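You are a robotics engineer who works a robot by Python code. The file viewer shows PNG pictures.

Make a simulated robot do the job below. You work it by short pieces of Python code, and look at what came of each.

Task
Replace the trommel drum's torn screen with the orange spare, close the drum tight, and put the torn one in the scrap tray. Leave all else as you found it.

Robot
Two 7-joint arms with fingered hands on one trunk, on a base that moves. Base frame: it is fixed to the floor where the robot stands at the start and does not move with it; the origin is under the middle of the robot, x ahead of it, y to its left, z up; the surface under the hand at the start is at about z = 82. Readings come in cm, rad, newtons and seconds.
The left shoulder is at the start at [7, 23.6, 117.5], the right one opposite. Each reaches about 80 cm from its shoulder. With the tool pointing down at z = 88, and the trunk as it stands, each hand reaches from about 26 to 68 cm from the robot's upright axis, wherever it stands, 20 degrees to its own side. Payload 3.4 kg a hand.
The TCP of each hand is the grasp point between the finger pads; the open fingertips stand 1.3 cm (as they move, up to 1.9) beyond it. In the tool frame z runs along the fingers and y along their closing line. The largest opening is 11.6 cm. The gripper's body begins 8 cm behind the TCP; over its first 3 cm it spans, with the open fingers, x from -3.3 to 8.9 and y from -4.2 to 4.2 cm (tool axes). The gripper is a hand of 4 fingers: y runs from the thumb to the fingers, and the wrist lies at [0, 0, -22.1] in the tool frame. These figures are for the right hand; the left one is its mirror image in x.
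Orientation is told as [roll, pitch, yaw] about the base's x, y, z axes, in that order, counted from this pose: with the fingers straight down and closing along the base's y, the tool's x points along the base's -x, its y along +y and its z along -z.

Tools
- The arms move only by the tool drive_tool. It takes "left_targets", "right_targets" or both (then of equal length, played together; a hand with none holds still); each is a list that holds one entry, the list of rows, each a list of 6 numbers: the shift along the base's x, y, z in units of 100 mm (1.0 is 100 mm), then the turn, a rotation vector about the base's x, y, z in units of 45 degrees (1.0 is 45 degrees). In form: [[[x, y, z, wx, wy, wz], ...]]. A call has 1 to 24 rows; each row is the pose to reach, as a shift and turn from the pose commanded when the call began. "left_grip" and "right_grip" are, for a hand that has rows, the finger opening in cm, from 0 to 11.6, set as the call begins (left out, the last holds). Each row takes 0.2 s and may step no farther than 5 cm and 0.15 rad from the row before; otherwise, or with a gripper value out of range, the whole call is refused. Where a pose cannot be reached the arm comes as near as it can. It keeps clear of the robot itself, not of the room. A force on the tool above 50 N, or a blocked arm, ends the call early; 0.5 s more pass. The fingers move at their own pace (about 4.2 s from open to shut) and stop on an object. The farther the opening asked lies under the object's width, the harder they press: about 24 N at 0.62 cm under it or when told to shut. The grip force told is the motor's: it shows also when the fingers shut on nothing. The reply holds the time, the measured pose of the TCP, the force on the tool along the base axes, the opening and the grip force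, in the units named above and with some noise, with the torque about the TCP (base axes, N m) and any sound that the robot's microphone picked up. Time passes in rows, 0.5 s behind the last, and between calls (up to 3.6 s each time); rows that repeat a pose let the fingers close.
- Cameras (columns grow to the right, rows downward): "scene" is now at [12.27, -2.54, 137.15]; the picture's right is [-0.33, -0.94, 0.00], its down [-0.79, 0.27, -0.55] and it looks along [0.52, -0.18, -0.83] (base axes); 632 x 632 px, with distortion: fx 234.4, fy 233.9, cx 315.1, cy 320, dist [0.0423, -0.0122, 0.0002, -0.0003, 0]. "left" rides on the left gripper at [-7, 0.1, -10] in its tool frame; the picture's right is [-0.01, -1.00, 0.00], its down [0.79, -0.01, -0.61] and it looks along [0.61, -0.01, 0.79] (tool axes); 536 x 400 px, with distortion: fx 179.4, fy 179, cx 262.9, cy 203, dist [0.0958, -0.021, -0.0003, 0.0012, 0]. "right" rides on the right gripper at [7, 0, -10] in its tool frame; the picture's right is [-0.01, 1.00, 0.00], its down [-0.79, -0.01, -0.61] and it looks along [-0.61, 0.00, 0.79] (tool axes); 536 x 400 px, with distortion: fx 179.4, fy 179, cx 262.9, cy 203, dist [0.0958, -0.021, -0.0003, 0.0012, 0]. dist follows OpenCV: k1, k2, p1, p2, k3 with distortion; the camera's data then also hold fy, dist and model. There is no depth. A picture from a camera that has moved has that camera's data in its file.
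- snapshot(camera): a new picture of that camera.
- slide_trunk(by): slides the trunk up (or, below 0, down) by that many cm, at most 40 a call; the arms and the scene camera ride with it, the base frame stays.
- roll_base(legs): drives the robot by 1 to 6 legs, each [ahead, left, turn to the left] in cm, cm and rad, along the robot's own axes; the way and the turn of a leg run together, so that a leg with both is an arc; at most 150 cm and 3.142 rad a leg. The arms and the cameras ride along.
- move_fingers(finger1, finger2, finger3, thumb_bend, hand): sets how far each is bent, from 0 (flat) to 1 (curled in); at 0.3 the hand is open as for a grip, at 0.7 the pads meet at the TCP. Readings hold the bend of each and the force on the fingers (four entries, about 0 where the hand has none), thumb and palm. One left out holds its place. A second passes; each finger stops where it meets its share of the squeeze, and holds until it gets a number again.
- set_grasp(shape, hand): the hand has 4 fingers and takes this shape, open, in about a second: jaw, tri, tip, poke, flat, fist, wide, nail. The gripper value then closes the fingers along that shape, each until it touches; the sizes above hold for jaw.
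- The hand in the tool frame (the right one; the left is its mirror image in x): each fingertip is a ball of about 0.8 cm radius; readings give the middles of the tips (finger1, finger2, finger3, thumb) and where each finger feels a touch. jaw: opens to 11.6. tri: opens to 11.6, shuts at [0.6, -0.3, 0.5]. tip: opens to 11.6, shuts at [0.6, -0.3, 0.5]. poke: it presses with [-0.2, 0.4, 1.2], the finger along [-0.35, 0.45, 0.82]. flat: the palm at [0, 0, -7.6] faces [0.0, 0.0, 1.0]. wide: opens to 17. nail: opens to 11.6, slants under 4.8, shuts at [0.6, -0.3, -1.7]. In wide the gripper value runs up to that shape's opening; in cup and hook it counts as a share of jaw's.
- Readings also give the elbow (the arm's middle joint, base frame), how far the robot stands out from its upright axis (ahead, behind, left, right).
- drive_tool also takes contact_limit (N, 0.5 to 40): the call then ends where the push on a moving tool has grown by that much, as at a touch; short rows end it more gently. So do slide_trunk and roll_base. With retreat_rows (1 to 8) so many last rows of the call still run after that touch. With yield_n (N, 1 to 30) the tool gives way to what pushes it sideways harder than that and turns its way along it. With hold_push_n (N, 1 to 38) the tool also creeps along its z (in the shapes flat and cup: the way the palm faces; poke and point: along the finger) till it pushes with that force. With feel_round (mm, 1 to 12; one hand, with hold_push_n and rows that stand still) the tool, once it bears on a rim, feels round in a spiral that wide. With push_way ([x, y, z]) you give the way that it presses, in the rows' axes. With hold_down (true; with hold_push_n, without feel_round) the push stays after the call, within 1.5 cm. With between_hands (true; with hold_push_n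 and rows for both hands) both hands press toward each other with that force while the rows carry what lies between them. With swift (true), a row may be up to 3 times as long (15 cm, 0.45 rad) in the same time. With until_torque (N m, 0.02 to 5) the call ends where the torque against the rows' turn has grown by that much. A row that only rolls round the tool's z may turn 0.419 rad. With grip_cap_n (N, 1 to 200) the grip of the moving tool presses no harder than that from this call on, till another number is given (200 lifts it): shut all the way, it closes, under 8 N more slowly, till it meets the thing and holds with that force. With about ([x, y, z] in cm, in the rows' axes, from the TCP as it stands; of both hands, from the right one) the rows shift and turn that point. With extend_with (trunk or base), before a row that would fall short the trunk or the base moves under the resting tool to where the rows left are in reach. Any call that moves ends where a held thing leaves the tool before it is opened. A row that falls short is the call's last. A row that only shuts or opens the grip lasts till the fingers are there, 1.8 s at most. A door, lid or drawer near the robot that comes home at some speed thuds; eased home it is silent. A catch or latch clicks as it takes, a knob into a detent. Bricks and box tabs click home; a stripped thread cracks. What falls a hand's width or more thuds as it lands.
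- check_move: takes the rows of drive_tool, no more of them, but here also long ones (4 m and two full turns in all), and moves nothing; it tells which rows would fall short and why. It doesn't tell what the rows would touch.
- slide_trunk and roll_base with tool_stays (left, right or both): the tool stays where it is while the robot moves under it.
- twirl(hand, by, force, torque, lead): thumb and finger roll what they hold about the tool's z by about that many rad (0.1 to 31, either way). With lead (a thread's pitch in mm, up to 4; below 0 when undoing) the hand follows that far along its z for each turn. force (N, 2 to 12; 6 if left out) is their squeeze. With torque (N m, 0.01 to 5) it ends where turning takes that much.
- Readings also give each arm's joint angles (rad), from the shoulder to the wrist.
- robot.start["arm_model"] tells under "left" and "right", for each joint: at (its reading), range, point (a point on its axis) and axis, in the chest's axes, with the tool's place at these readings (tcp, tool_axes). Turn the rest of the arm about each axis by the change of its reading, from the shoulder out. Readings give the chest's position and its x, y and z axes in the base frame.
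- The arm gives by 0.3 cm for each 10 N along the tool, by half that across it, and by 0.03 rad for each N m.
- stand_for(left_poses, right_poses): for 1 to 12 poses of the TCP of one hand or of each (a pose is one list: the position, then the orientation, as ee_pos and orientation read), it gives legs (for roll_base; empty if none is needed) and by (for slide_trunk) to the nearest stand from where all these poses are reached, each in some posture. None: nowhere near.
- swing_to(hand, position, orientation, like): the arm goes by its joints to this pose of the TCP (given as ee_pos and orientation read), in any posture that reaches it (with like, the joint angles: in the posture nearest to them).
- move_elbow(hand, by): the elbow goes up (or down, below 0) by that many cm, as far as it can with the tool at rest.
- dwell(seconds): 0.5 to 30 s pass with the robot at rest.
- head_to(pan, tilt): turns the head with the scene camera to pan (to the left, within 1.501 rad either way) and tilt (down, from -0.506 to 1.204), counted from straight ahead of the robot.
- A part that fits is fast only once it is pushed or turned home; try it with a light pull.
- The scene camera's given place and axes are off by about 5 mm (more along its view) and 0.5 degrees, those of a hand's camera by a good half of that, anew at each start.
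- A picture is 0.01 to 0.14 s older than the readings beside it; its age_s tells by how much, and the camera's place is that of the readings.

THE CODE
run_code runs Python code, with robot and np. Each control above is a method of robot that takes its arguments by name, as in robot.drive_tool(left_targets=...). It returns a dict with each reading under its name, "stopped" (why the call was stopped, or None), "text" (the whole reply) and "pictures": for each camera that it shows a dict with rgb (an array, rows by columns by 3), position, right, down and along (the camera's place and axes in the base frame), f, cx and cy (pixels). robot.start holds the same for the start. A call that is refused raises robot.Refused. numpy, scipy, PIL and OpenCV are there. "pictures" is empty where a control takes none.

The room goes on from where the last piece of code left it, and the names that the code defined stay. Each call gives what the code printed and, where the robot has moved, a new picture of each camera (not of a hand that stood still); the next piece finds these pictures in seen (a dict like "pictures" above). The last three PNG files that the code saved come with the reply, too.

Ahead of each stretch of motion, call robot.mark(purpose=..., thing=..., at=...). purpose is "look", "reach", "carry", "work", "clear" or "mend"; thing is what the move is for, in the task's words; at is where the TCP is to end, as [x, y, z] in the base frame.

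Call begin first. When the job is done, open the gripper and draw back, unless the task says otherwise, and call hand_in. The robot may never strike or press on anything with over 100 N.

Request:
begin()

```text
The code runs in /workdir/runs/start0.
t: 0.0
left_ee_pos: [51.58, 6.7, 105.67]
left_orientation: [0.002, 0.002, -0.002]
left_force: [0.3, 0.9, -0.2]
left_torque: [-0.01, 0.0, 0.0]
left_finger_gap: 11.57
left_grasp_force: 0.1
left_shape: jaw
left_bend: [0.3, 0.3, 0.3, 0.3]
left_finger forces: [0.1, 0.0, 0.0, 0.1, 0.1, 0.0]
left_fingertips: [[-1.91, 6.49, 0.49], [1.91, 6.6, 0.43], [1.91, -6.59, 0.54], [-1.95, -6.65, 0.59]]
left_joint angles: [1.587, 0.339, -1.264, 1.37, -1.621, 1.878, -0.545]
left_elbow: [33.93, 29.96, 118.66]
right_ee_pos: [40.26, -31.54, 107.14]
right_orientation: [-0.003, 0.003, -0.001]
right_force: [-0.1, -0.1, -0.3]
right_torque: [0.01, 0.04, 0.0]
right_finger_gap: 11.58
right_grasp_force: 0.1
right_shape: jaw
right_bend: [0.3, 0.3, 0.3, 0.3]
right_finger forces: [0.0, 0.0, 0.0, 0.0, 0.0, 0.1]
right_fingertips: [[1.9, 6.65, 0.52], [-1.88, 6.67, 0.46], [-1.97, -6.58, 0.45], [1.9, -6.52, 0.52]]
right_joint angles: [1.293, 1.223, -0.867, 2.009, 1.676, -2.009, -0.796]
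right_elbow: [18.68, -48.78, 116.2]
trunk travel left (down, up): [-68.2, 25.8]
robot x, y, heading: [-0.03, 0.14, 0.002]
stands out: [61.0, 26.3, 37.3, 56.0]
chest position: [0.32, -0.07, 117.52]
chest axes: [[1.0, 0.0, -0.0029], [0.0, 1.0, 0.001], [0.0029, -0.001, 1.0]]
head pan, tilt: [-0.335, 0.981]
at 0 s; pictures: scene, right, left
```

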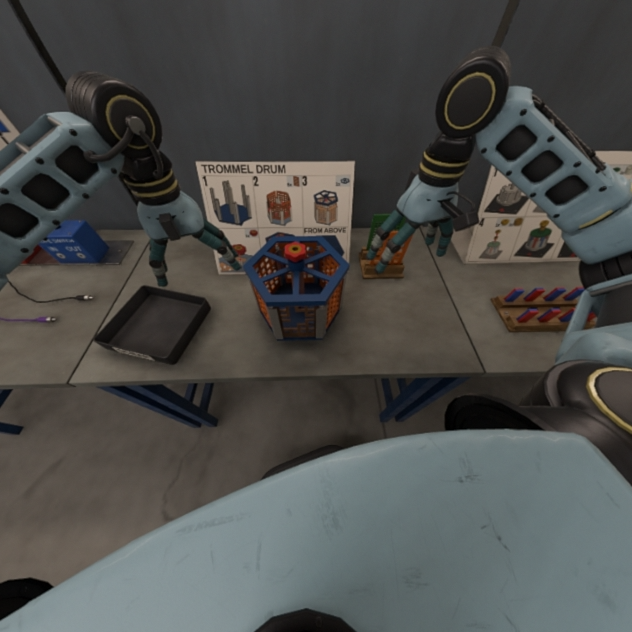

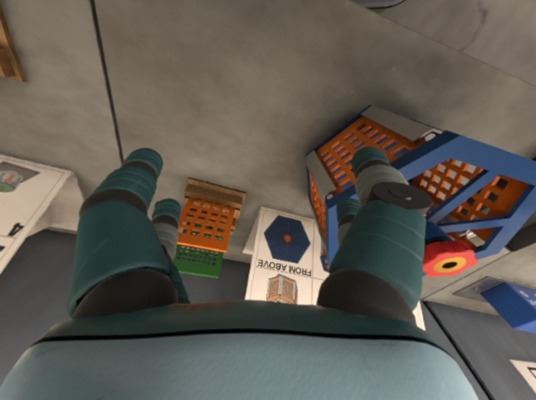

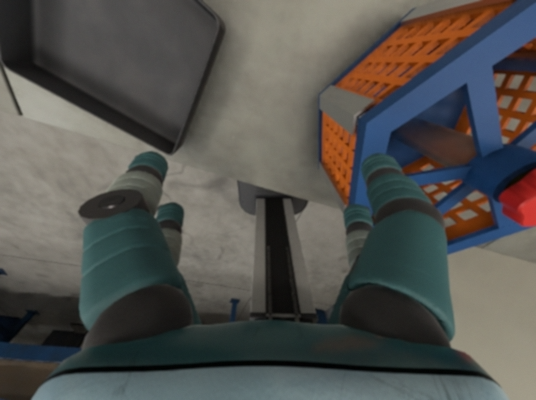

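```python
from PIL import Image
import cv2
print(robot.start.keys())
P=robot.start['pictures']
for k,v in P.items():
    print(k,{a:b for a,b in v.items() if a!='rgb'})
def crop(p,box,s,name):
    im=Image.fromarray(p['rgb'] if isinstance(p,dict) else p).crop(box)
    im=im.resize((int(im.width*s),int(im.height*s)),Image.LANCZOS); im.save(name)
crop(P['scene'],(185,150,365,290),6,'a.png')
crop(P['scene'],(230,195,430,355),6,'b.png')
print(robot.start['arm_model'])
```

```text
dict_keys(['stopped', 'text', 't', 'left_ee_pos', 'left_orientation', 'left_force', 'left_torque', 'left_finger_gap', 'left_grasp_force', 'left_shape', 'left_bend', 'left_finger forces', 'left_fingertips', 'left_joint angles', 'left_elbow', 'right_ee_pos', 'right_orientation', 'right_force', 'right_torque', 'right_finger_gap', 'right_grasp_force', 'right_shape', 'right_bend', 'right_finger forces', 'right_fingertips', 'right_joint angles', 'right_elbow', 'trunk travel left (down, up)', 'robot x, y, heading', 'stands out', 'chest position', 'chest axes', 'head pan, tilt', 'pictures', 'arm_model'])
scene {'position': array([ 12.27,  -2.54, 137.15]), 'right': array([-0.3291, -0.9443,  0.    ]), 'down': array([-0.7861,  0.274 , -0.5541]), 'along': array([ 0.5233, -0.1823, -0.8324]), 'f': 234.4, 'cx': 315.1, 'cy': 320.0, 'fy': 233.9, 'dist': array([ 0.0423, -0.0122,  0.0002, -0.0003,  0.    ]), 'model': 'radial', 'age_s': 0.129}
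right {'position': array([ 33.32, -31.61, 117.12]), 'right': array([9.3e-03, 1.0e+00, 4.0e-04]), 'down': array([ 0.795 , -0.0077,  0.6065]), 'along': array([ 0.6065, -0.0053, -0.795 ]), 'f': 179.4, 'cx': 262.9, 'cy': 203.0, 'fy': 179.0, 'dist': array([ 0.0958, -0.021 , -0.0003,  0.0012,  0.    ]), 'model': 'radial', 'age_s': 0.105}
left {'position': array([ 58.35,   6.83, 115.56]), 'right': array([ 0.0093, -1.    , -0.0014]), 'down': array([-0.7938, -0.0082,  0.6082]), 'along': array([-0.6082, -0.0045, -0.7938]), 'f': 179.4, 'cx': 262.9, 'cy': 203.0, 'fy': 179.0, 'dist': array([ 0.0958, -0.021 , -0.0003,  0.0012,  0.    ]), 'model': 'radial', 'age_s': 0.121}
{'left': {'at': [1.58685, 0.33807, -1.26414, 1.36991, -1.62141, 1.8785, -0.54489], 'range': [[-1.15192, 2.96706], [-0.40143, 2.56563], [-2.56563, 2.56563], [0.03491, 2.51327], [-2.86234, 2.86234], [-2.00713, 2.00713], [-3.00197, 3.00197]], 'point': [[6.66, 17.04, 0.01], [6.66, 23.73, 0.0], [14.4, 26.45, 0.15], [33.35, 30.22, 1.37], [40.61, 23.76, 4.21], [50.77, 6.94, 10.53], [50.79, 6.93, 5.03]], 'axis': [[0.0, -1.0, 0.001], [-0.019, 0.001, 0.9998], [-0.9432, -0.3317, -0.0176], [0.1182, -0.2857, -0.951], [-0.4924, 0.8148, -0.306], [0.8552, 0.5182, 0.0038], [-0.0049, 0.0008, 1.0]], 'slides': [False, False, False, False, False, False, False], 'tcp': [50.88, 6.92, -11.61], 'tool_axes': [[-1.0, 0.0001, -0.0049], [0.0001, 1.0, -0.0008], [0.0049, -0.0008, -1.0]]}, 'right': {'at': [1.29416, 1.22435, -0.86725, 2.00922, 1.67639, -2.00922, -0.79622], 'range': [[-1.15192, 2.96706], [-0.40143, 2.56563], [-2.56563, 2.56563], [0.03491, 2.51327], [-2.86234, 2.86234], [-2.00713, 2.00713], [-3.00197, 3.00197]], 'point': [[6.66, -16.8, 0.05], [6.66, -23.49, 0.05], [9.35, -31.21, -0.69], [18.09, -48.47, -1.2], [26.25, -44.44, 3.22], [39.56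, -31.35, 12.03], [39.59, -31.36, 6.53]], 'axis': [[0.0, -1.0, 0.001], [-0.2705, -0.001, -0.9627], [0.327, -0.9407, -0.0909], [-0.3796, -0.2188, 0.8989], [0.6448, 0.6341, 0.4266], [0.6997, -0.7144, 0.0044], [0.0047, -0.0015, -1.0]], 'slides': [False, False, False, False, False, False, False], 'tcp': [39.67, -31.39, -10.11], 'tool_axes': [[-1.0, -0.0004, -0.0047], [-0.0004, 1.0, -0.0015], [0.0047, -0.0015, -1.0]]}}
at 0 s; pictures: a.png, b.png
```

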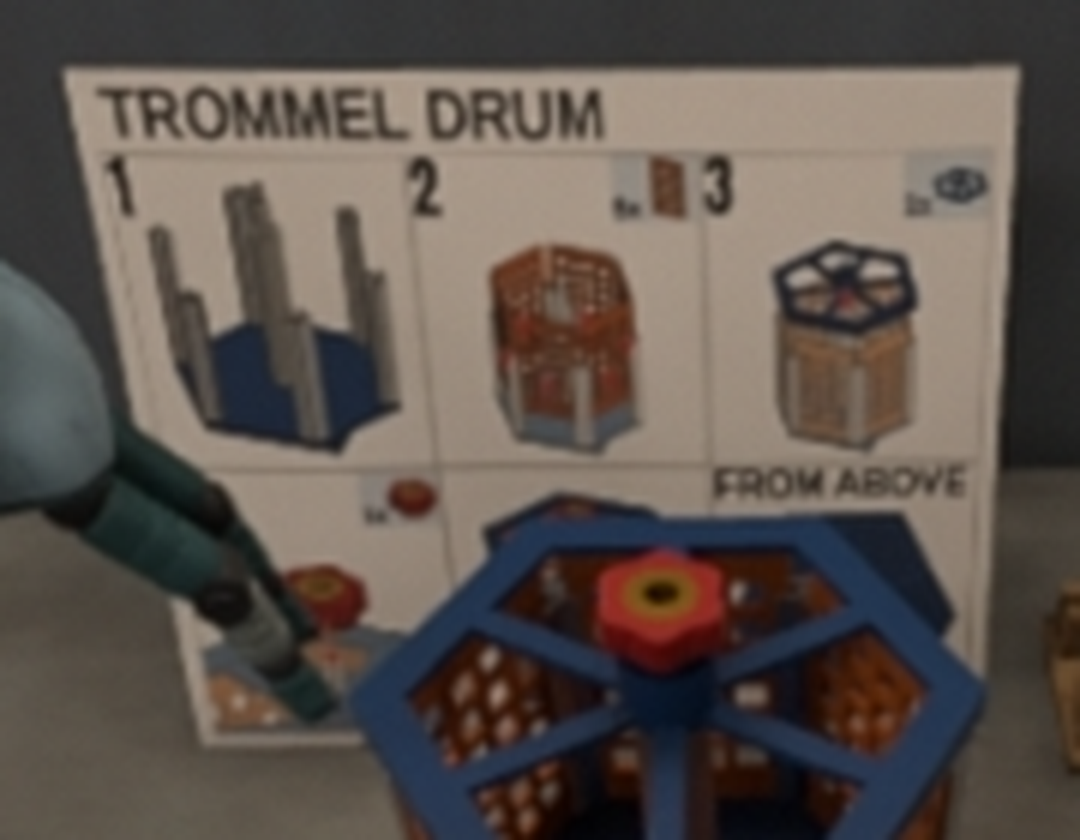

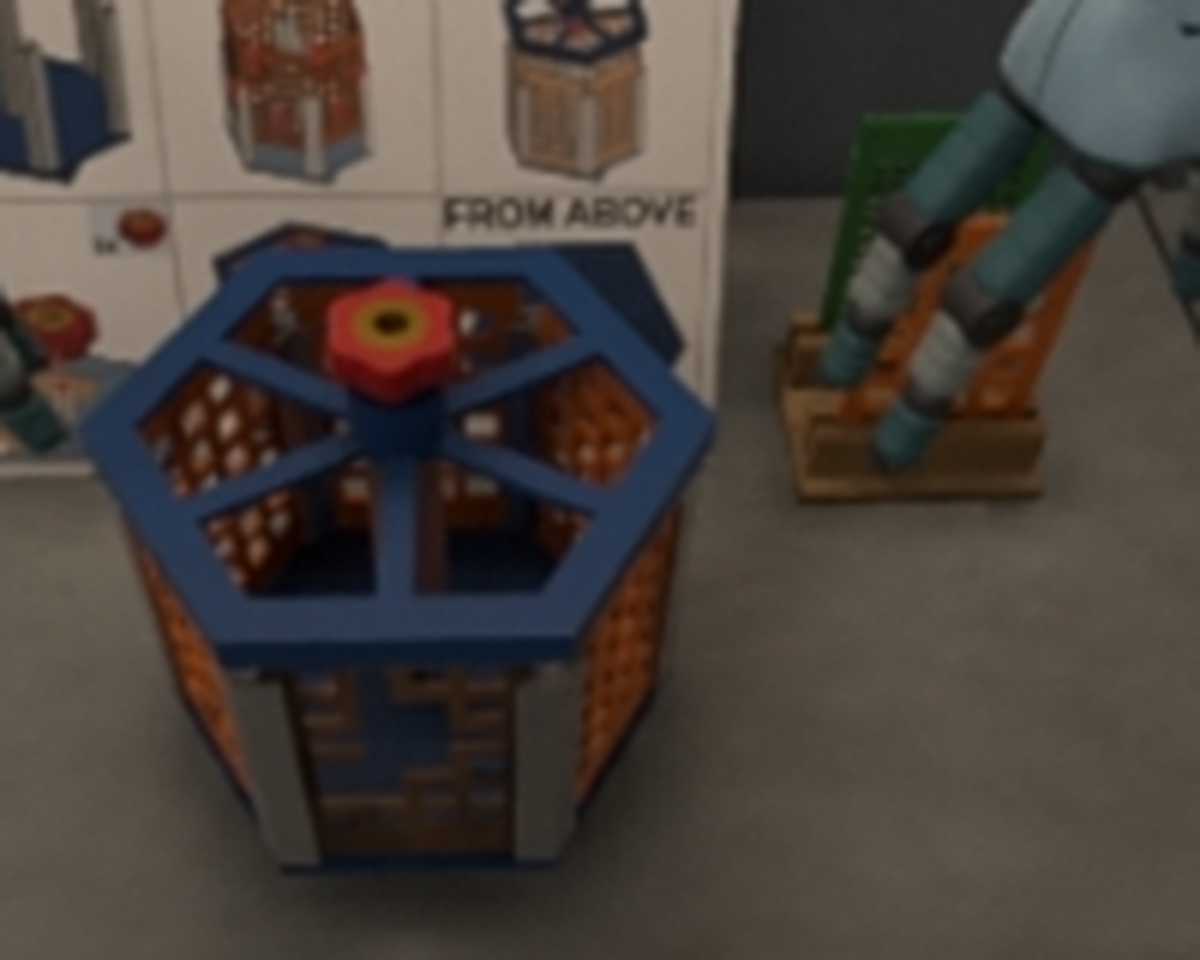

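```python
def avg(cam,n=8):
    ps=[robot.snapshot(camera=cam)['pictures'][cam] for i in range(n)]
    p=dict(ps[-1]); p['rgbf']=np.mean([q['rgb'].astype(float) for q in ps],0); p['rgb']=np.clip(p['rgbf']+.5,0,255).astype(np.uint8)
    for k in ('position','right','down','along'): p[k]=np.mean([q[k] for q in ps],0)
    return p
def K(p): return np.array([[p['f'],0,p['cx']],[0,p['fy'],p['cy']],[0,0,1.]])
def ray(p,u,v):
    x,y=cv2.undistortPointsIter(np.array([[[u,v]]],float),K(p),np.array(p['dist']),None,None,(3,100,1e-9))[0,0]
    d=x*np.array(p['right'])+y*np.array(p['down'])+np.array(p['along'])
    return np.array(p['position']),d/np.linalg.norm(d)
def onz(p,u,v,z):
    o,d=ray(p,u,v); return o+d*(z-o[2])/d[2]
def proj(p,X):
    X=np.atleast_2d(np.array(X,float))-p['position']
    c=np.stack([X@p['right'],X@p['down'],X@p['along']],1)
    return cv2.projectPoints(c,np.zeros(3),np.zeros(3),K(p),np.array(p['dist']))[0][:,0]
def tri(*obs):
    A=np.zeros((3,3));b=np.zeros(3);R=[]
    for p,u,v in obs:
        o,d=ray(p,u,v);M=np.eye(3)-np.outer(d,d);A+=M;b+=M@o;R.append((o,M))
    X=np.linalg.solve(A,b);return X,[round(float(np.linalg.norm(M@(X-o))),2) for o,M in R]
from PIL import ImageDraw
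def view(p,box,s,name,gam=0.75,pts=None,lines=None,grid=20):
    a=p['rgbf'] if 'rgbf' in p else p['rgb'].astype(float)
    a=(255*(a/255)**gam).astype(np.float32)
    x0,y0,x1,y1=box
    a=cv2.resize(a[y0:y1,x0:x1],None,fx=s,fy=s,interpolation=cv2.INTER_CUBIC)
    im=Image.fromarray(np.clip(a,0,255).astype(np.uint8));d=ImageDraw.Draw(im)
    f=lambda u,v:((u-x0+.5)*s,(v-y0+.5)*s)
    if grid:
        for u in range((x0//grid+1)*grid,x1,grid):
            X=f(u,0)[0];d.line([X,0,X,8],fill='yellow');d.text((X+2,8),str(u),fill='yellow')
        for v in range((y0//grid+1)*grid,y1,grid):
            Y=f(0,v)[1];d.line([0,Y,8,Y],fill='yellow');d.text((10,Y-4),str(v),fill='yellow')
    if pts is not None:
        for u,v in proj(p,pts):
            X,Y=f(u,v);d.ellipse([X-3,Y-3,X+3,Y+3],outline='lime')
    if lines is not None:
        for L in lines:
            L=np.array(L,float);LL=np.concatenate([np.linspace(L[i],L[i+1],10) for i in range(len(L)-1)])
            d.line([f(u,v) for u,v in proj(p,LL)],fill='lime',width=1)
    im.save(name)
def px(box,s,X,Y): return (X/s+box[0]-.5,Y/s+box[1]-.5)
np.set_printoptions(precision=2,suppress=True)
S0=avg('scene');R0=avg('right');L0=avg('left')
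print(robot.snapshot(camera='scene')['t'])
view(S0,(235,225,365,350),8,'a.png')
view(R0,(290,90,536,300),4.5,'b.png')
view(L0,(300,0,536,270),4,'c.png')
```

```text
Traceback (most recent call last):
  File "code2", line 47, in <module>
    print(robot.snapshot(camera='scene')['t'])
          ~~~~~~~~~~~~~~~~~~~~~~~~~~~~~~^^^^^
KeyError: 't'
at 0 s; pictures: none, as the robot has not moved
```

```python
view(S0,(235,225,365,350),8,'a.png')
view(R0,(290,90,536,300),4.5,'b.png')
view(L0,(300,0,536,270),4,'c.png')
```

```text
at 0 s; pictures: a.png, b.png, c.png
```

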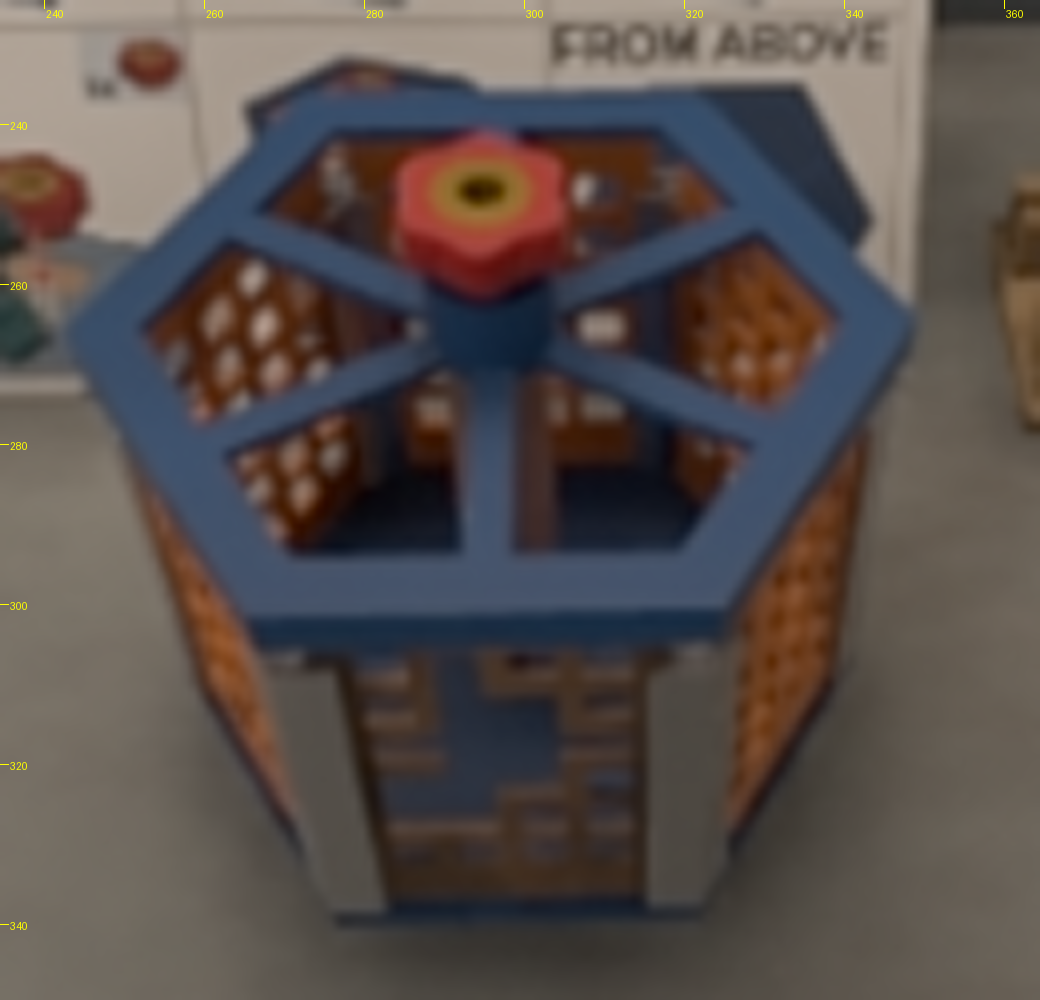

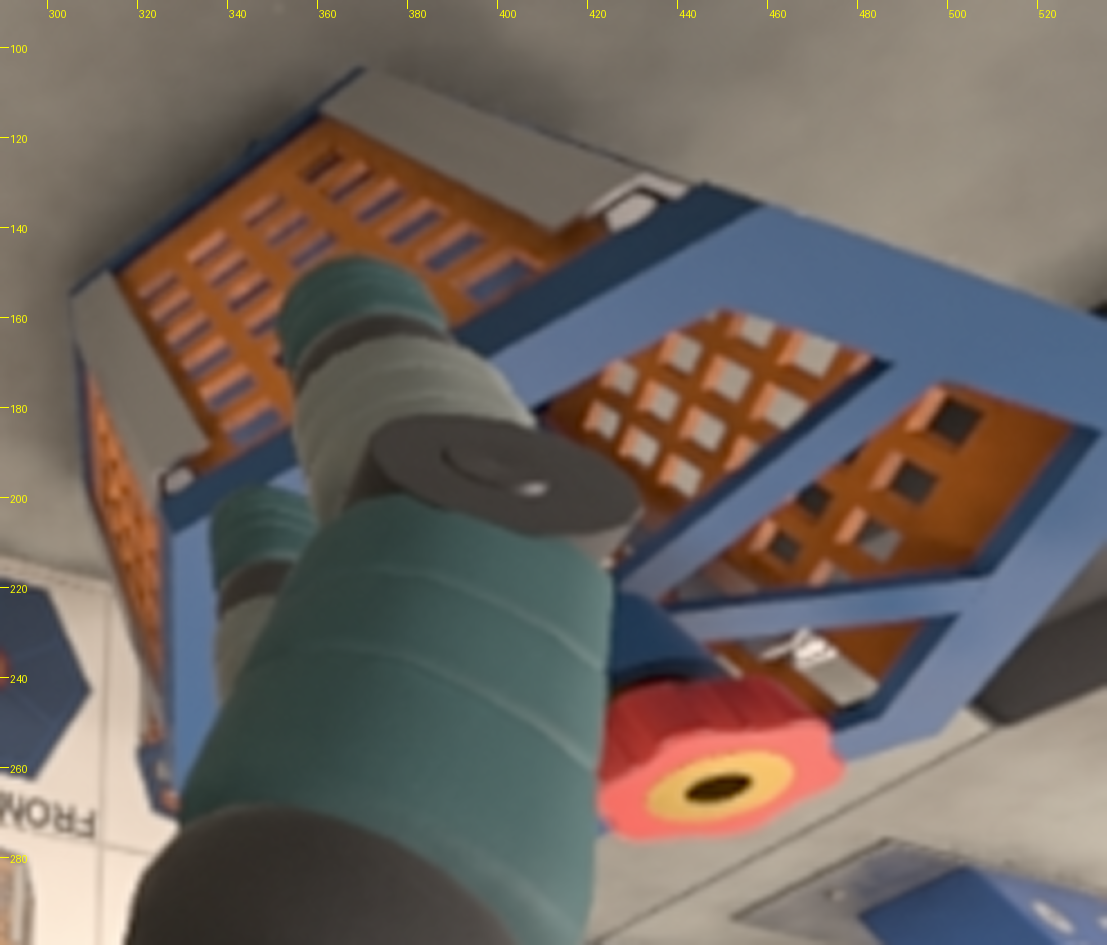

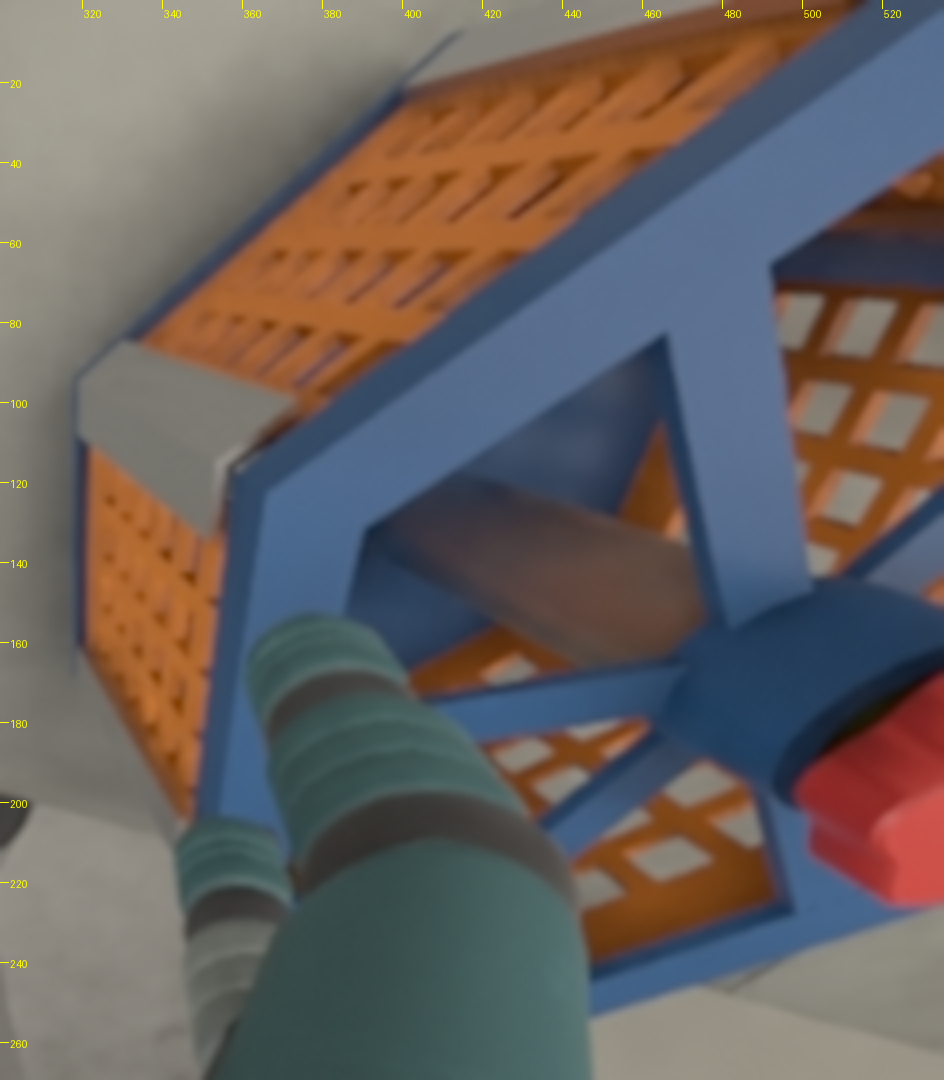

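```python
bs=(235,225,365,350);br=(290,90,536,300);bl=(300,0,536,270)
s=lambda X,Y:(S0,*px(bs,8,X,Y)); r=lambda X,Y:(R0,*px(br,4.5,X,Y)); l=lambda X,Y:(L0,*px(bl,4,X,Y))
print('knob',tri(s(483,190),r(718,787)))
print('lid near right',tri(s(728,606),r(765,203)))
print('lid right',tri(s(915,318),r(172,535)))
print('lid left',tri(s(68,328),l(268,492)))
print('lid left in',tri(s(140,328),l(367,528)))
print('lid left in r',tri(s(140,328),r(1102,430)))
print('lid near right in',tri(s(682,549),r(720,309)))
print('base near right',tri(s(703,912),r(365,67)))
print('post top right',tri(s(735,665),r(642,175)))
print('base right',tri(s(835,685),r(72,292)))
print('base left',tri(s(203,688),l(78,380)))
for z in (98,98.5,99,99.5):
    c=np.array([onz(*s(*q),z) for q in [(68,328),(300,97),(698,91),(915,318),(728,606),(247,618)]]);m=c.mean(0)
    print(z,m,np.linalg.norm(c-m,axis=1),np.degrees(np.arctan2(*(c-m)[:,[1,0]].T)))
view(S0,(345,195,455,295),9,'a.png',grid=10)
view(R0,(150,165,330,310),6,'b.png',grid=10)
view(S0,(60,140,500,400),2.6,'c.png')
```

```text
knob (array([ 51.42, -11.68, 104.48]), [0.09, 0.09])
lid near right (array([ 39.26, -14.28,  99.92]), [0.21, 0.21])
lid right (array([ 48.23, -23.38,  98.99]), [0.1, 0.1])
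lid left (array([ 54.52,  -0.64, 100.51]), [0.4, 0.4])
lid left in (array([ 53.85,  -2.56, 100.63]), [0.47, 0.47])
lid left in r (array([ 46.84,  -2.88, 102.06]), [3.38, 3.38])
lid near right in (array([ 41.43, -13.8 ,  99.93]), [0.18, 0.18])
base near right (array([ 39.51, -14.26,  83.57]), [0.33, 0.33])
post top right (array([ 39.38, -14.6 ,  97.24]), [0.15, 0.15])
base right (array([ 48.52, -22.76,  80.77]), [0.18, 0.18])
base left (array([54.27, -1.07, 83.63]), [0.45, 0.45])
98 [ 53.12 -12.05  98.  ] [12.54 12.54 12.54 12.49 12.51 12.55] [  71.55   13.53  -48.86 -107.8  -167.01  132.02]
98.5 [ 52.6  -11.93  98.5 ] [12.38 12.38 12.38 12.33 12.35 12.39] [  71.55   13.53  -48.86 -107.8  -167.01  132.02]
99 [ 52.08 -11.81  99.  ] [12.22 12.22 12.22 12.17 12.19 12.23] [  71.55   13.53  -48.86 -107.8  -167.01  132.02]
99.5 [ 51.56 -11.69  99.5 ] [12.06 12.06 12.06 12.01 12.03 12.07] [  71.55   13.53  -48.86 -107.8  -167.01  132.02]
at 0 s; pictures: a.png, b.png, c.png
```

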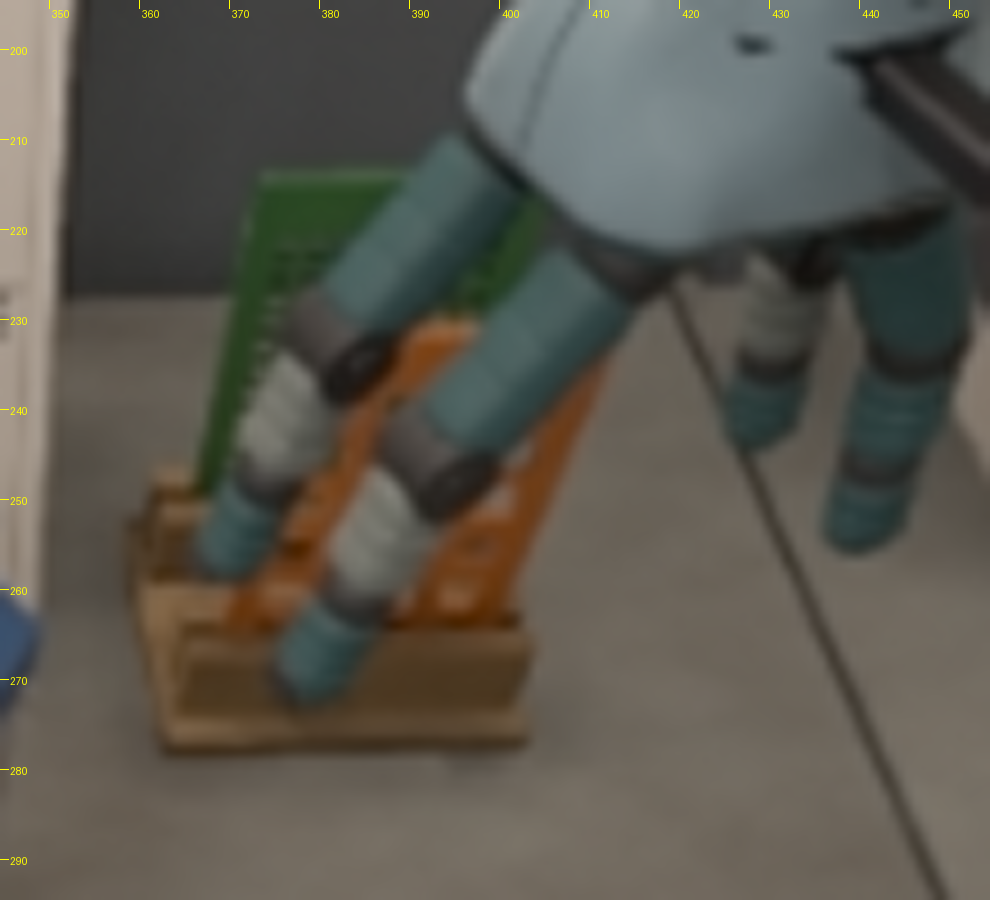

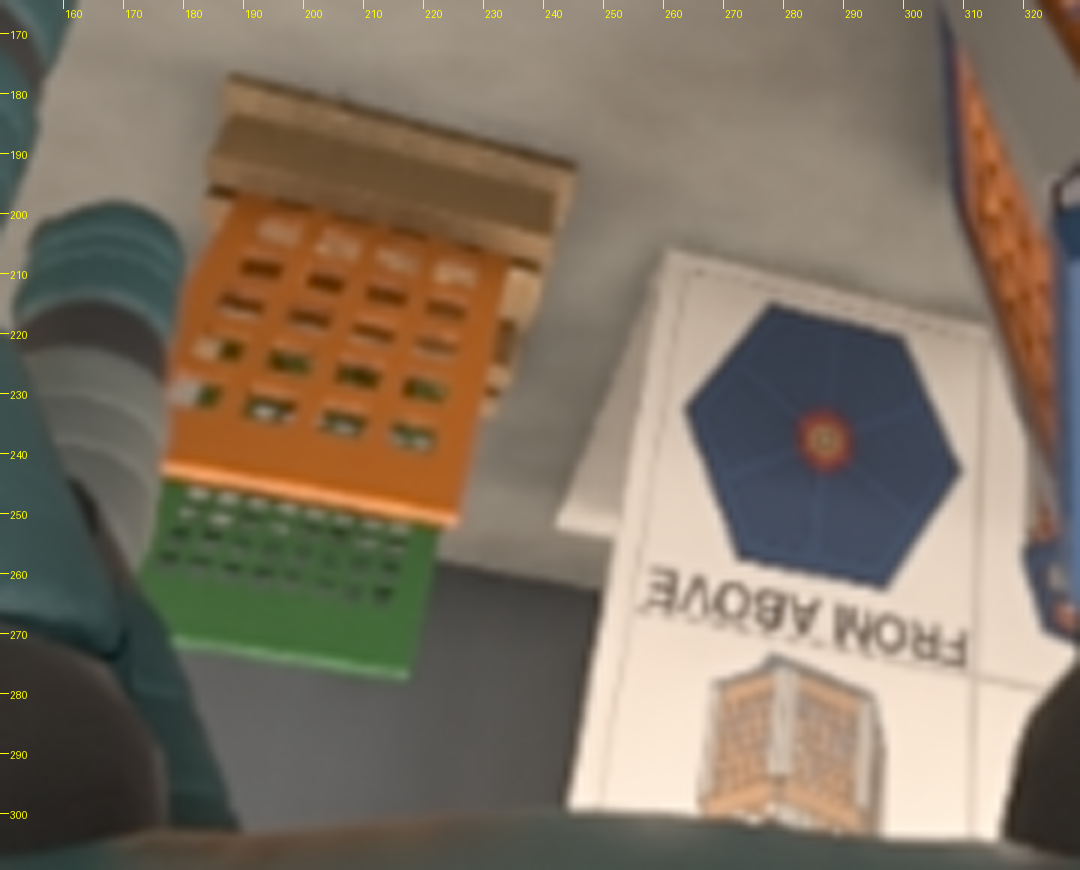

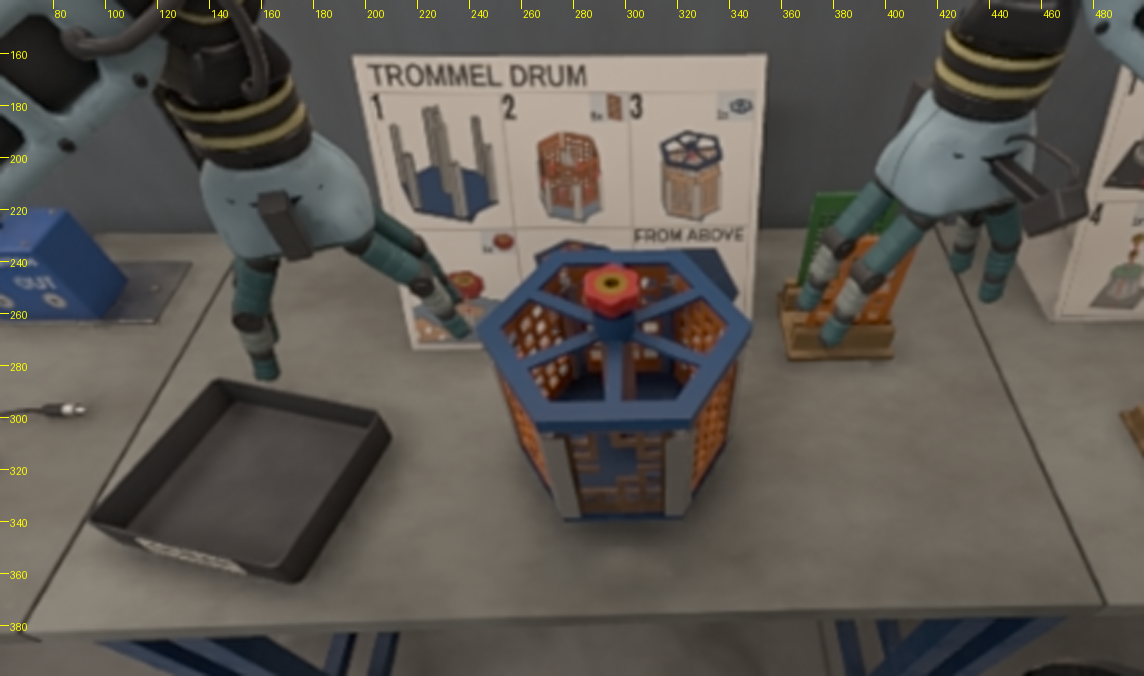

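```python
b1=(345,195,455,295);b2=(150,165,330,310);b3=(60,140,500,400)
s1=lambda X,Y:(S0,*px(b1,9,X,Y)); r1=lambda X,Y:(R0,*px(b2,6,X,Y)); s3=lambda X,Y:(S0,*px(b3,2.6,X,Y))
print('rack near left',tri(s1(163,755),r1(577,162)))
print('rack near right',tri(s1(527,748),r1(228,73)))
print('green top left',tri(s1(261,175),r1(408,675)))
print('orange top left',tri(s1(290,322),r1(459,522)))
print('orange bottom left',tri(s1(223,628),r1(510,258)))
print('orange bottom right',tri(s1(503,626),r1(233,193)))
for n,q in dict(tableFL=(22,632),tableFR=(1105,604),tableBR=(940,232),tableBL=(245,235),cardL=(413,349)).items(): print(n,onz(*s3(*q),82))
print('cardR',onz(*r1(668,250),82))
for z in (85,86):
  for q in [(217,379),(380,411),(297,584),(88,520)]: print('tray',z,onz(*s3(*q),z))
print(onz(*s3(392,438),82))
for z in (95,96,97): print(z,onz(*r1(459,522),z),onz(*r1(161,467),z))
from scipy.spatial.transform import Rotation as Rot
from scipy.optimize import least_squares
AM=robot.start['arm_model']
def fk(h,q,chest=(0.32,-0.07,117.52)):
    m=AM[h];R=np.eye(3);t=np.zeros(3);pts=[]
    for i in range(7):
        p=np.array(m['point'][i]);a=np.array(m['axis'][i]);a=a/np.linalg.norm(a)
        pts.append(R@p+t+chest)
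        Ri=Rot.from_rotvec(a*(q[i]-m['at'][i])).as_matrix()
        t=R@(p-Ri@p)+t;R=R@Ri
    return R@np.array(m['tcp'])+t+chest,R@np.array(m['tool_axes']).T,np.array(pts)
D0=np.diag([-1.,1,-1])
def Rtool(o): return Rot.from_euler('xyz',o).as_matrix()@D0
def ik(h,pos,o,dz=0,q0=None):
    m=AM[h];lo,hi=np.array(m['range']).T;q0=np.clip(np.array(m['at'] if q0 is None else q0),lo+1e-3,hi-1e-3);Rt=Rtool(o)
    ch=np.array([0.32,-0.07,117.52+dz])
    def f(q):
        p,R,_=fk(h,q,ch);return np.r_[p-pos,30*Rot.from_matrix(R@Rt.T).as_rotvec(),0.05*(q-q0)]
    r=least_squares(f,q0,bounds=(lo,hi));return r.x,round(float(np.linalg.norm(r.fun[:6])),2),fk(h,r.x,ch)[2][3]
for dz in (10,15,20):
  for h,pos,o in [('right',[51.4,-11.7,103],[0,0,0]),('left',[51.4,-11.7,103],[0,0,0]),('left',[42,-8.7,115],[0,0,-1.88]),('left',[42,-8.7,97],[0,0,-1.88]),('right',[42,-8.7,115],[0,0,1.26]),('right',[55,-38,95],[0,0,1.26]),('right',[36,-38,85],[0,0,0]),('left',[50,22,88],[0,0,0])]:
    print(dz,h,pos,o,*ik(h,pos,o,dz))
```

```text
rack near left (array([ 59.4 , -36.19,  78.56]), [0.37, 0.37])
rack near right (array([ 55.6 , -49.99,  77.81]), [0.58, 0.58])
green top left (array([ 70.23, -41.79,  94.93]), [0.28, 0.28])
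orange top left (array([ 63.02, -39.28,  94.24]), [0.07, 0.07])
orange bottom left (array([ 61.64, -38.92,  82.19]), [0.26, 0.26])
orange bottom right (array([ 59.67, -50.23,  80.37]), [0.41, 0.41])
tableFL [49.33 45.64 82.  ]
tableFR [ 19.17 -48.41  82.  ]
tableBR [ 72.81 -65.75  82.  ]
tableBL [104.45  28.5   82.  ]
cardL [74.17  8.92 82.  ]
cardR [ 61.1  -32.37  82.  ]
tray 85 [72.97 29.22 85.  ]
tray 85 [62.45 12.75 85.  ]
tray 85 [44.21 21.41 85.  ]
tray 85 [57.6 39.6 85. ]
tray 86 [71.8  28.61 86.  ]
tray 86 [61.49 12.45 86.  ]
tray 86 [43.59 20.95 86.  ]
tray 86 [56.73 38.79 86.  ]
[60.93 12.72 82.  ]
95 [ 61.93 -39.    95.  ] [ 59.04 -47.55  95.  ]
96 [ 60.64 -38.66  96.  ] [ 57.87 -46.82  96.  ]
97 [ 59.34 -38.33  97.  ] [ 56.71 -46.1   97.  ]
10 right [51.4, -11.7, 103] [0, 0, 0] [ 1.25  0.49 -1.2   1.51  1.27 -1.75 -0.64] 0.0 [ 31.34 -34.18 120.52]
10 left [51.4, -11.7, 103] [0, 0, 0] [ 1.46 -0.36 -1.43  0.6  -1.77  1.59 -0.62] 0.0 [ 31.49  11.39 125.25]
10 left [42, -8.7, 115] [0, 0, -1.88] [ 1.6  -0.04 -1.31  1.35 -1.59  1.84 -2.05] 0.0 [ 34.14  19.68 129.23]
10 left [42, -8.7, 97] [0, 0, -1.88] [ 1.35 -0.01 -1.59  1.37 -1.78  1.51 -2.07] 0.0 [ 33.66  20.53 121.62]
10 right [42, -8.7, 115] [0, 0, 1.26] [ 1.42  0.52 -1.11  1.86  1.55 -1.98 -1.52] 0.0 [ 31.94 -34.84 125.12]
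10 right [55, -38, 95] [0, 0, 1.26] [ 1.13  0.88 -1.2   1.18  1.31 -1.49 -2.58] 0.0 [ 25.09 -42.95 120.34]
10 right [36, -38, 85] [0, 0, 0] [ 0.72  1.39 -1.31  1.9   1.22 -1.08 -1.  ] 0.0 [ 12.5  -50.   122.41]
10 left [50, 22, 88] [0, 0, 0] [ 1.13  0.75 -1.49  1.49 -1.88  1.32 -0.81] 0.0 [ 26.97  40.19 118.38]
15 right [51.4, -11.7, 103] [0, 0, 0] [ 1.16  0.49 -1.24  1.48  1.21 -1.66 -0.66] 0.0 [ 30.72 -34.03 123.46]
15 left [51.4, -11.7, 103] [0, 0, 0] [ 1.37 -0.39 -1.48  0.52 -1.81  1.5  -0.66] 0.0 [ 30.72  10.51 128.05]
15 left [42, -8.7, 115] [0, 0, -1.88] [ 1.53 -0.02 -1.39  1.4  -1.64  1.75 -2.04] 0.0 [ 34.28  20.34 131.98]
15 left [42, -8.7, 97] [0, 0, -1.88] [ 1.28 -0.03 -1.67  1.29 -1.83  1.42 -2.09] 0.0 [ 33.04  19.94 124.56]
15 right [42, -8.7, 115] [0, 0, 1.26] [ 1.33  0.55 -1.17  1.9   1.46 -1.89 -1.54] 0.0 [ 31.22 -35.67 127.89]
15 right [55, -38, 95] [0, 0, 1.26] [ 1.07  0.83 -1.23  1.08  1.3  -1.38 -2.61] 0.0 [ 25.46 -41.85 123.63]
15 right [36, -38, 85] [0, 0, 0] [ 0.63  1.29 -1.32  1.76  1.16 -0.99 -1.01] 0.0 [ 13.68 -49.05 124.71]
15 left [50, 22, 88] [0, 0, 0] [ 1.06  0.68 -1.53  1.36 -1.91  1.22 -0.84] 0.0 [ 27.14  38.72 121.43]
20 right [51.4, -11.7, 103] [0, 0, 0] [ 1.09  0.47 -1.28  1.41  1.15 -1.56 -0.69] 0.0 [ 30.13 -33.49 126.55]
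20 left [51.4, -11.7, 103] [0, 0, 0] [ 1.29 -0.4  -1.57  0.48 -1.79  1.39 -0.67] 0.55 [ 30.14  10.32 131.03]
20 left [42, -8.7, 115] [0, 0, -1.88] [ 1.46 -0.   -1.47  1.41 -1.69  1.66 -2.05] 0.0 [ 34.19  20.69 134.87]
20 left [42, -8.7, 97] [0, 0, -1.88] [ 1.2  -0.07 -1.73  1.18 -1.87  1.32 -2.13] 0.0 [ 32.12  18.93 127.43]
20 right [42, -8.7, 115] [0, 0, 1.26] [ 1.25  0.58 -1.24  1.91  1.37 -1.8  -1.56] 0.0 [ 30.46 -36.21 130.86]
20 right [55, -38, 95] [0, 0, 1.26] [ 1.01  0.74 -1.26  0.93  1.29 -1.27 -2.66] 0.0 [ 26.15 -40.06 126.78]
20 right [36, -38, 85] [0, 0, 0] [ 0.56  1.17 -1.32  1.6   1.12 -0.91 -1.04] 0.0 [ 14.7  -47.61 126.71]
20 left [50, 22, 88] [0, 0, 0] [ 0.99  0.6  -1.55  1.19 -1.93  1.12 -0.9 ] 0.0 [ 27.3   36.63 124.3 ]
at 0 s; pictures: none, as the robot has not moved
```

```python
print('base front',onz(S0,320,446,15),onz(S0,320,446,25),'legs',onz(S0,213,425,0),onz(S0,386,420,0))
for dx in (5,8):
 for dz in (12,16):
  print('--',dx,dz)
  for h,pos,o in [('right',[51.4,-11.7,112],[0,0,0]),('left',[42,-8.7,115],[0,0,-1.88]),('left',[42,-8.7,115],[0,0,1.26]),('right',[42,-8.7,116],[0,0,1.26]),('right',[42,-8.7,116],[0,0,-1.88]),('right',[61,-44,93],[0,0,1.26]),('right',[61,-44,93],[0,0,-1.88]),('right',[61,-44,112],[0,0,-1.88]),('right',[40,-41,81],[0,0,0]),('left',[60,26,90],[0,0,0])]:
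    print(h,pos,o,*ik(h,np.array(pos)-[dx,0,0],o,dz))
print(robot.stand_for(right_poses=[[51.4,-11.7,110,0,0,0],[42,-8.7,116,0,0,-1.88],[61,-44,93,0,0,-1.88],[40,-41,81,0,0,0]],left_poses=[[42,-8.7,115,0,0,-1.88],[60,26,90,0,0,0]]))
view(L0,(0,0,536,400),2,'a.png')
view(S0,(80,275,225,375),7,'b.png')
```

```text
base front [22.86 -8.6  15.  ] [21.99 -8.11 25.  ] legs [52.6  41.26  0.  ] [ 24.12 -47.42   0.  ]
-- 5 12
right [51.4, -11.7, 112] [0, 0, 0] [ 1.32  0.57 -1.13  1.75  1.41 -1.9  -0.47] 0.0 [ 30.91 -36.21 124.73]
left [42, -8.7, 115] [0, 0, -1.88] [ 1.55 -0.   -1.32  1.58 -1.59  1.82 -1.87] 0.0 [ 34.33  20.76 129.73]
left [42, -8.7, 115] [0, 0, 1.26] [ 1.53 -0.01 -1.3   1.58 -1.61  1.84  1.27] 0.0 [ 34.31  20.6  129.18]
right [42, -8.7, 116] [0, 0, 1.26] [ 1.37  0.57 -1.09  2.07  1.6  -1.98 -1.37] 0.0 [ 31.21 -36.08 126.06]
right [42, -8.7, 116] [0, 0, -1.88] [ 1.4   0.58 -1.12  2.07  1.61 -1.95  1.77] 0.0 [ 31.16 -36.35 126.71]
right [61, -44, 93] [0, 0, 1.26] [ 1.12  0.8  -1.21  0.84  1.32 -1.39 -2.83] 0.0 [ 26.27 -41.36 121.39]
right [61, -44, 93] [0, 0, -1.88] [ 1.06  0.78 -1.07  0.84  1.23 -1.43  0.3 ] 0.0 [ 26.14 -41.07 120.49]
right [61, -44, 112] [0, 0, -1.88] [ 1.37  0.87 -1.01  1.01  1.24 -1.83  0.36] 0.0 [ 26.35 -42.93 127.17]
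right [40, -41, 81] [0, 0, 0] [ 0.61  1.33 -1.34  1.71  1.21 -0.92 -1.09] 0.0 [ 12.9  -49.43 122.36]
left [60, 26, 90] [0, 0, 0] [ 1.15  0.67 -1.45  1.18 -1.82  1.32 -1.04] 0.0 [ 28.38  38.35 120.44]
-- 5 16
right [51.4, -11.7, 112] [0, 0, 0] [ 1.24  0.59 -1.16  1.76  1.34 -1.83 -0.48] 0.0 [ 30.29 -36.53 126.88]
left [42, -8.7, 115] [0, 0, -1.88] [ 1.5   0.02 -1.4   1.6  -1.64  1.74 -1.87] 0.0 [ 34.34  21.25 132.07]
left [42, -8.7, 115] [0, 0, 1.26] [ 1.41 -0.   -1.32  1.6  -1.72  1.82  1.26] 0.0 [ 34.1   20.78 129.96]
right [42, -8.7, 116] [0, 0, 1.26] [ 1.3   0.6  -1.15  2.1   1.5  -1.91 -1.39] 0.0 [ 30.49 -36.8  128.27]
right [42, -8.7, 116] [0, 0, -1.88] [ 1.22  0.57 -1.08  2.1   1.46 -1.97  1.75] 0.0 [ 30.42 -36.14 126.61]
right [61, -44, 93] [0, 0, 1.26] [ 1.08  0.72 -1.22  0.69  1.33 -1.3  -2.89] 0.0 [ 27.13 -39.58 123.9 ]
right [61, -44, 93] [0, 0, -1.88] [ 1.03  0.71 -1.1   0.69  1.23 -1.33  0.24] 0.0 [ 26.99 -39.35 123.26]
right [61, -44, 112] [0, 0, -1.88] [ 1.28  0.88 -1.02  1.03  1.24 -1.75  0.37] 0.0 [ 25.87 -43.14 129.6 ]
right [40, -41, 81] [0, 0, 0] [ 0.55  1.22 -1.33  1.57  1.18 -0.86 -1.12] 0.0 [ 13.81 -48.33 123.79]
left [60, 26, 90] [0, 0, 0] [ 1.1   0.61 -1.47  1.07 -1.83  1.24 -1.08] 0.0 [ 28.59  36.88 122.81]
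-- 8 12
right [51.4, -11.7, 112] [0, 0, 0] [ 1.29  0.62 -1.12  1.89  1.44 -1.91 -0.38] 0.0 [ 30.18 -37.36 124.34]
left [42, -8.7, 115] [0, 0, -1.88] [ 1.54 -0.   -1.32  1.68 -1.57  1.83 -1.77] 0.0 [ 34.33  20.81 129.45]
left [42, -8.7, 115] [0, 0, 1.26] [ 1.54 -0.   -1.32  1.68 -1.57  1.83  1.37] 0.0 [ 34.33  20.77 129.39]
right [42, -8.7, 116] [0, 0, 1.26] [ 1.36  0.58 -1.07  2.18  1.64 -1.98 -1.27] 0.0 [ 30.99 -36.43 125.85]
right [42, -8.7, 116] [0, 0, -1.88] [ 1.43  0.61 -1.15  2.18  1.68 -1.92  1.87] 0.0 [ 30.83 -37.1  127.53]
right [61, -44, 93] [0, 0, 1.26] [ 1.04  0.95 -1.19  1.09  1.33 -1.38 -2.73] 0.0 [ 23.17 -44.25 121.44]
right [61, -44, 93] [0, 0, -1.88] [ 0.96  0.92 -1.04  1.09  1.25 -1.43  0.4 ] 0.0 [ 22.96 -43.91 120.26]
right [61, -44, 112] [0, 0, -1.88] [ 1.28  1.   -0.96  1.22  1.29 -1.85  0.45] 0.0 [ 23.54 -45.29 126.43]
right [40, -41, 81] [0, 0, 0] [ 0.6   1.4  -1.4   1.8   1.17 -0.86 -1.04] 0.0 [ 11.54 -50.06 123.84]
left [60, 26, 90] [0, 0, 0] [ 1.13  0.77 -1.47  1.37 -1.84  1.31 -0.95] 0.0 [ 26.69  40.69 120.69]
-- 8 16
right [51.4, -11.7, 112] [0, 0, 0] [ 1.21  0.64 -1.15  1.9   1.36 -1.85 -0.4 ] 0.0 [ 29.47 -37.7  126.45]
left [42, -8.7, 115] [0, 0, -1.88] [ 1.49  0.02 -1.4   1.71 -1.63  1.75 -1.77] 0.0 [ 34.33  21.33 131.83]
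left [42, -8.7, 115] [0, 0, 1.26] [ 1.4  -0.   -1.33  1.71 -1.71  1.83  1.36] 0.0 [ 34.07  20.86 129.72]
right [42, -8.7, 116] [0, 0, 1.26] [ 1.28  0.61 -1.14  2.21  1.53 -1.92 -1.29] 0.0 [ 30.2  -37.19 127.99]
right [42, -8.7, 116] [0, 0, -1.88] [ 1.24  0.6  -1.1   2.21  1.51 -1.95  1.85] 0.0 [ 30.16 -36.81 126.99]
right [61, -44, 93] [0, 0, 1.26] [ 1.    0.89 -1.21  0.98  1.33 -1.3  -2.77] 0.0 [ 23.83 -43.05 123.96]
right [61, -44, 93] [0, 0, -1.88] [ 0.92  0.86 -1.06  0.98  1.24 -1.34  0.36] 0.0 [ 23.54 -42.72 122.85]
right [61, -44, 112] [0, 0, -1.88] [ 1.2   1.01 -0.98  1.24  1.29 -1.76  0.45] 0.0 [ 22.98 -45.48 129.12]
right [40, -41, 81] [0, 0, 0] [ 0.52  1.3  -1.38  1.67  1.14 -0.8  -1.05] 0.0 [ 12.53 -49.14 125.14]
left [60, 26, 90] [0, 0, 0] [ 1.08  0.72 -1.5   1.27 -1.86  1.23 -0.98] 0.0 [ 26.93  39.46 123.1 ]
{'stopped': None, 'text': 'legs: [[15.0, 0.0, 0.0]]\nby: 0.0', 'legs': [[15.0, 0.0, 0.0]], 'by': 0.0, 'pictures': {}}
at 0 s; pictures: scene, a.png, b.png
```

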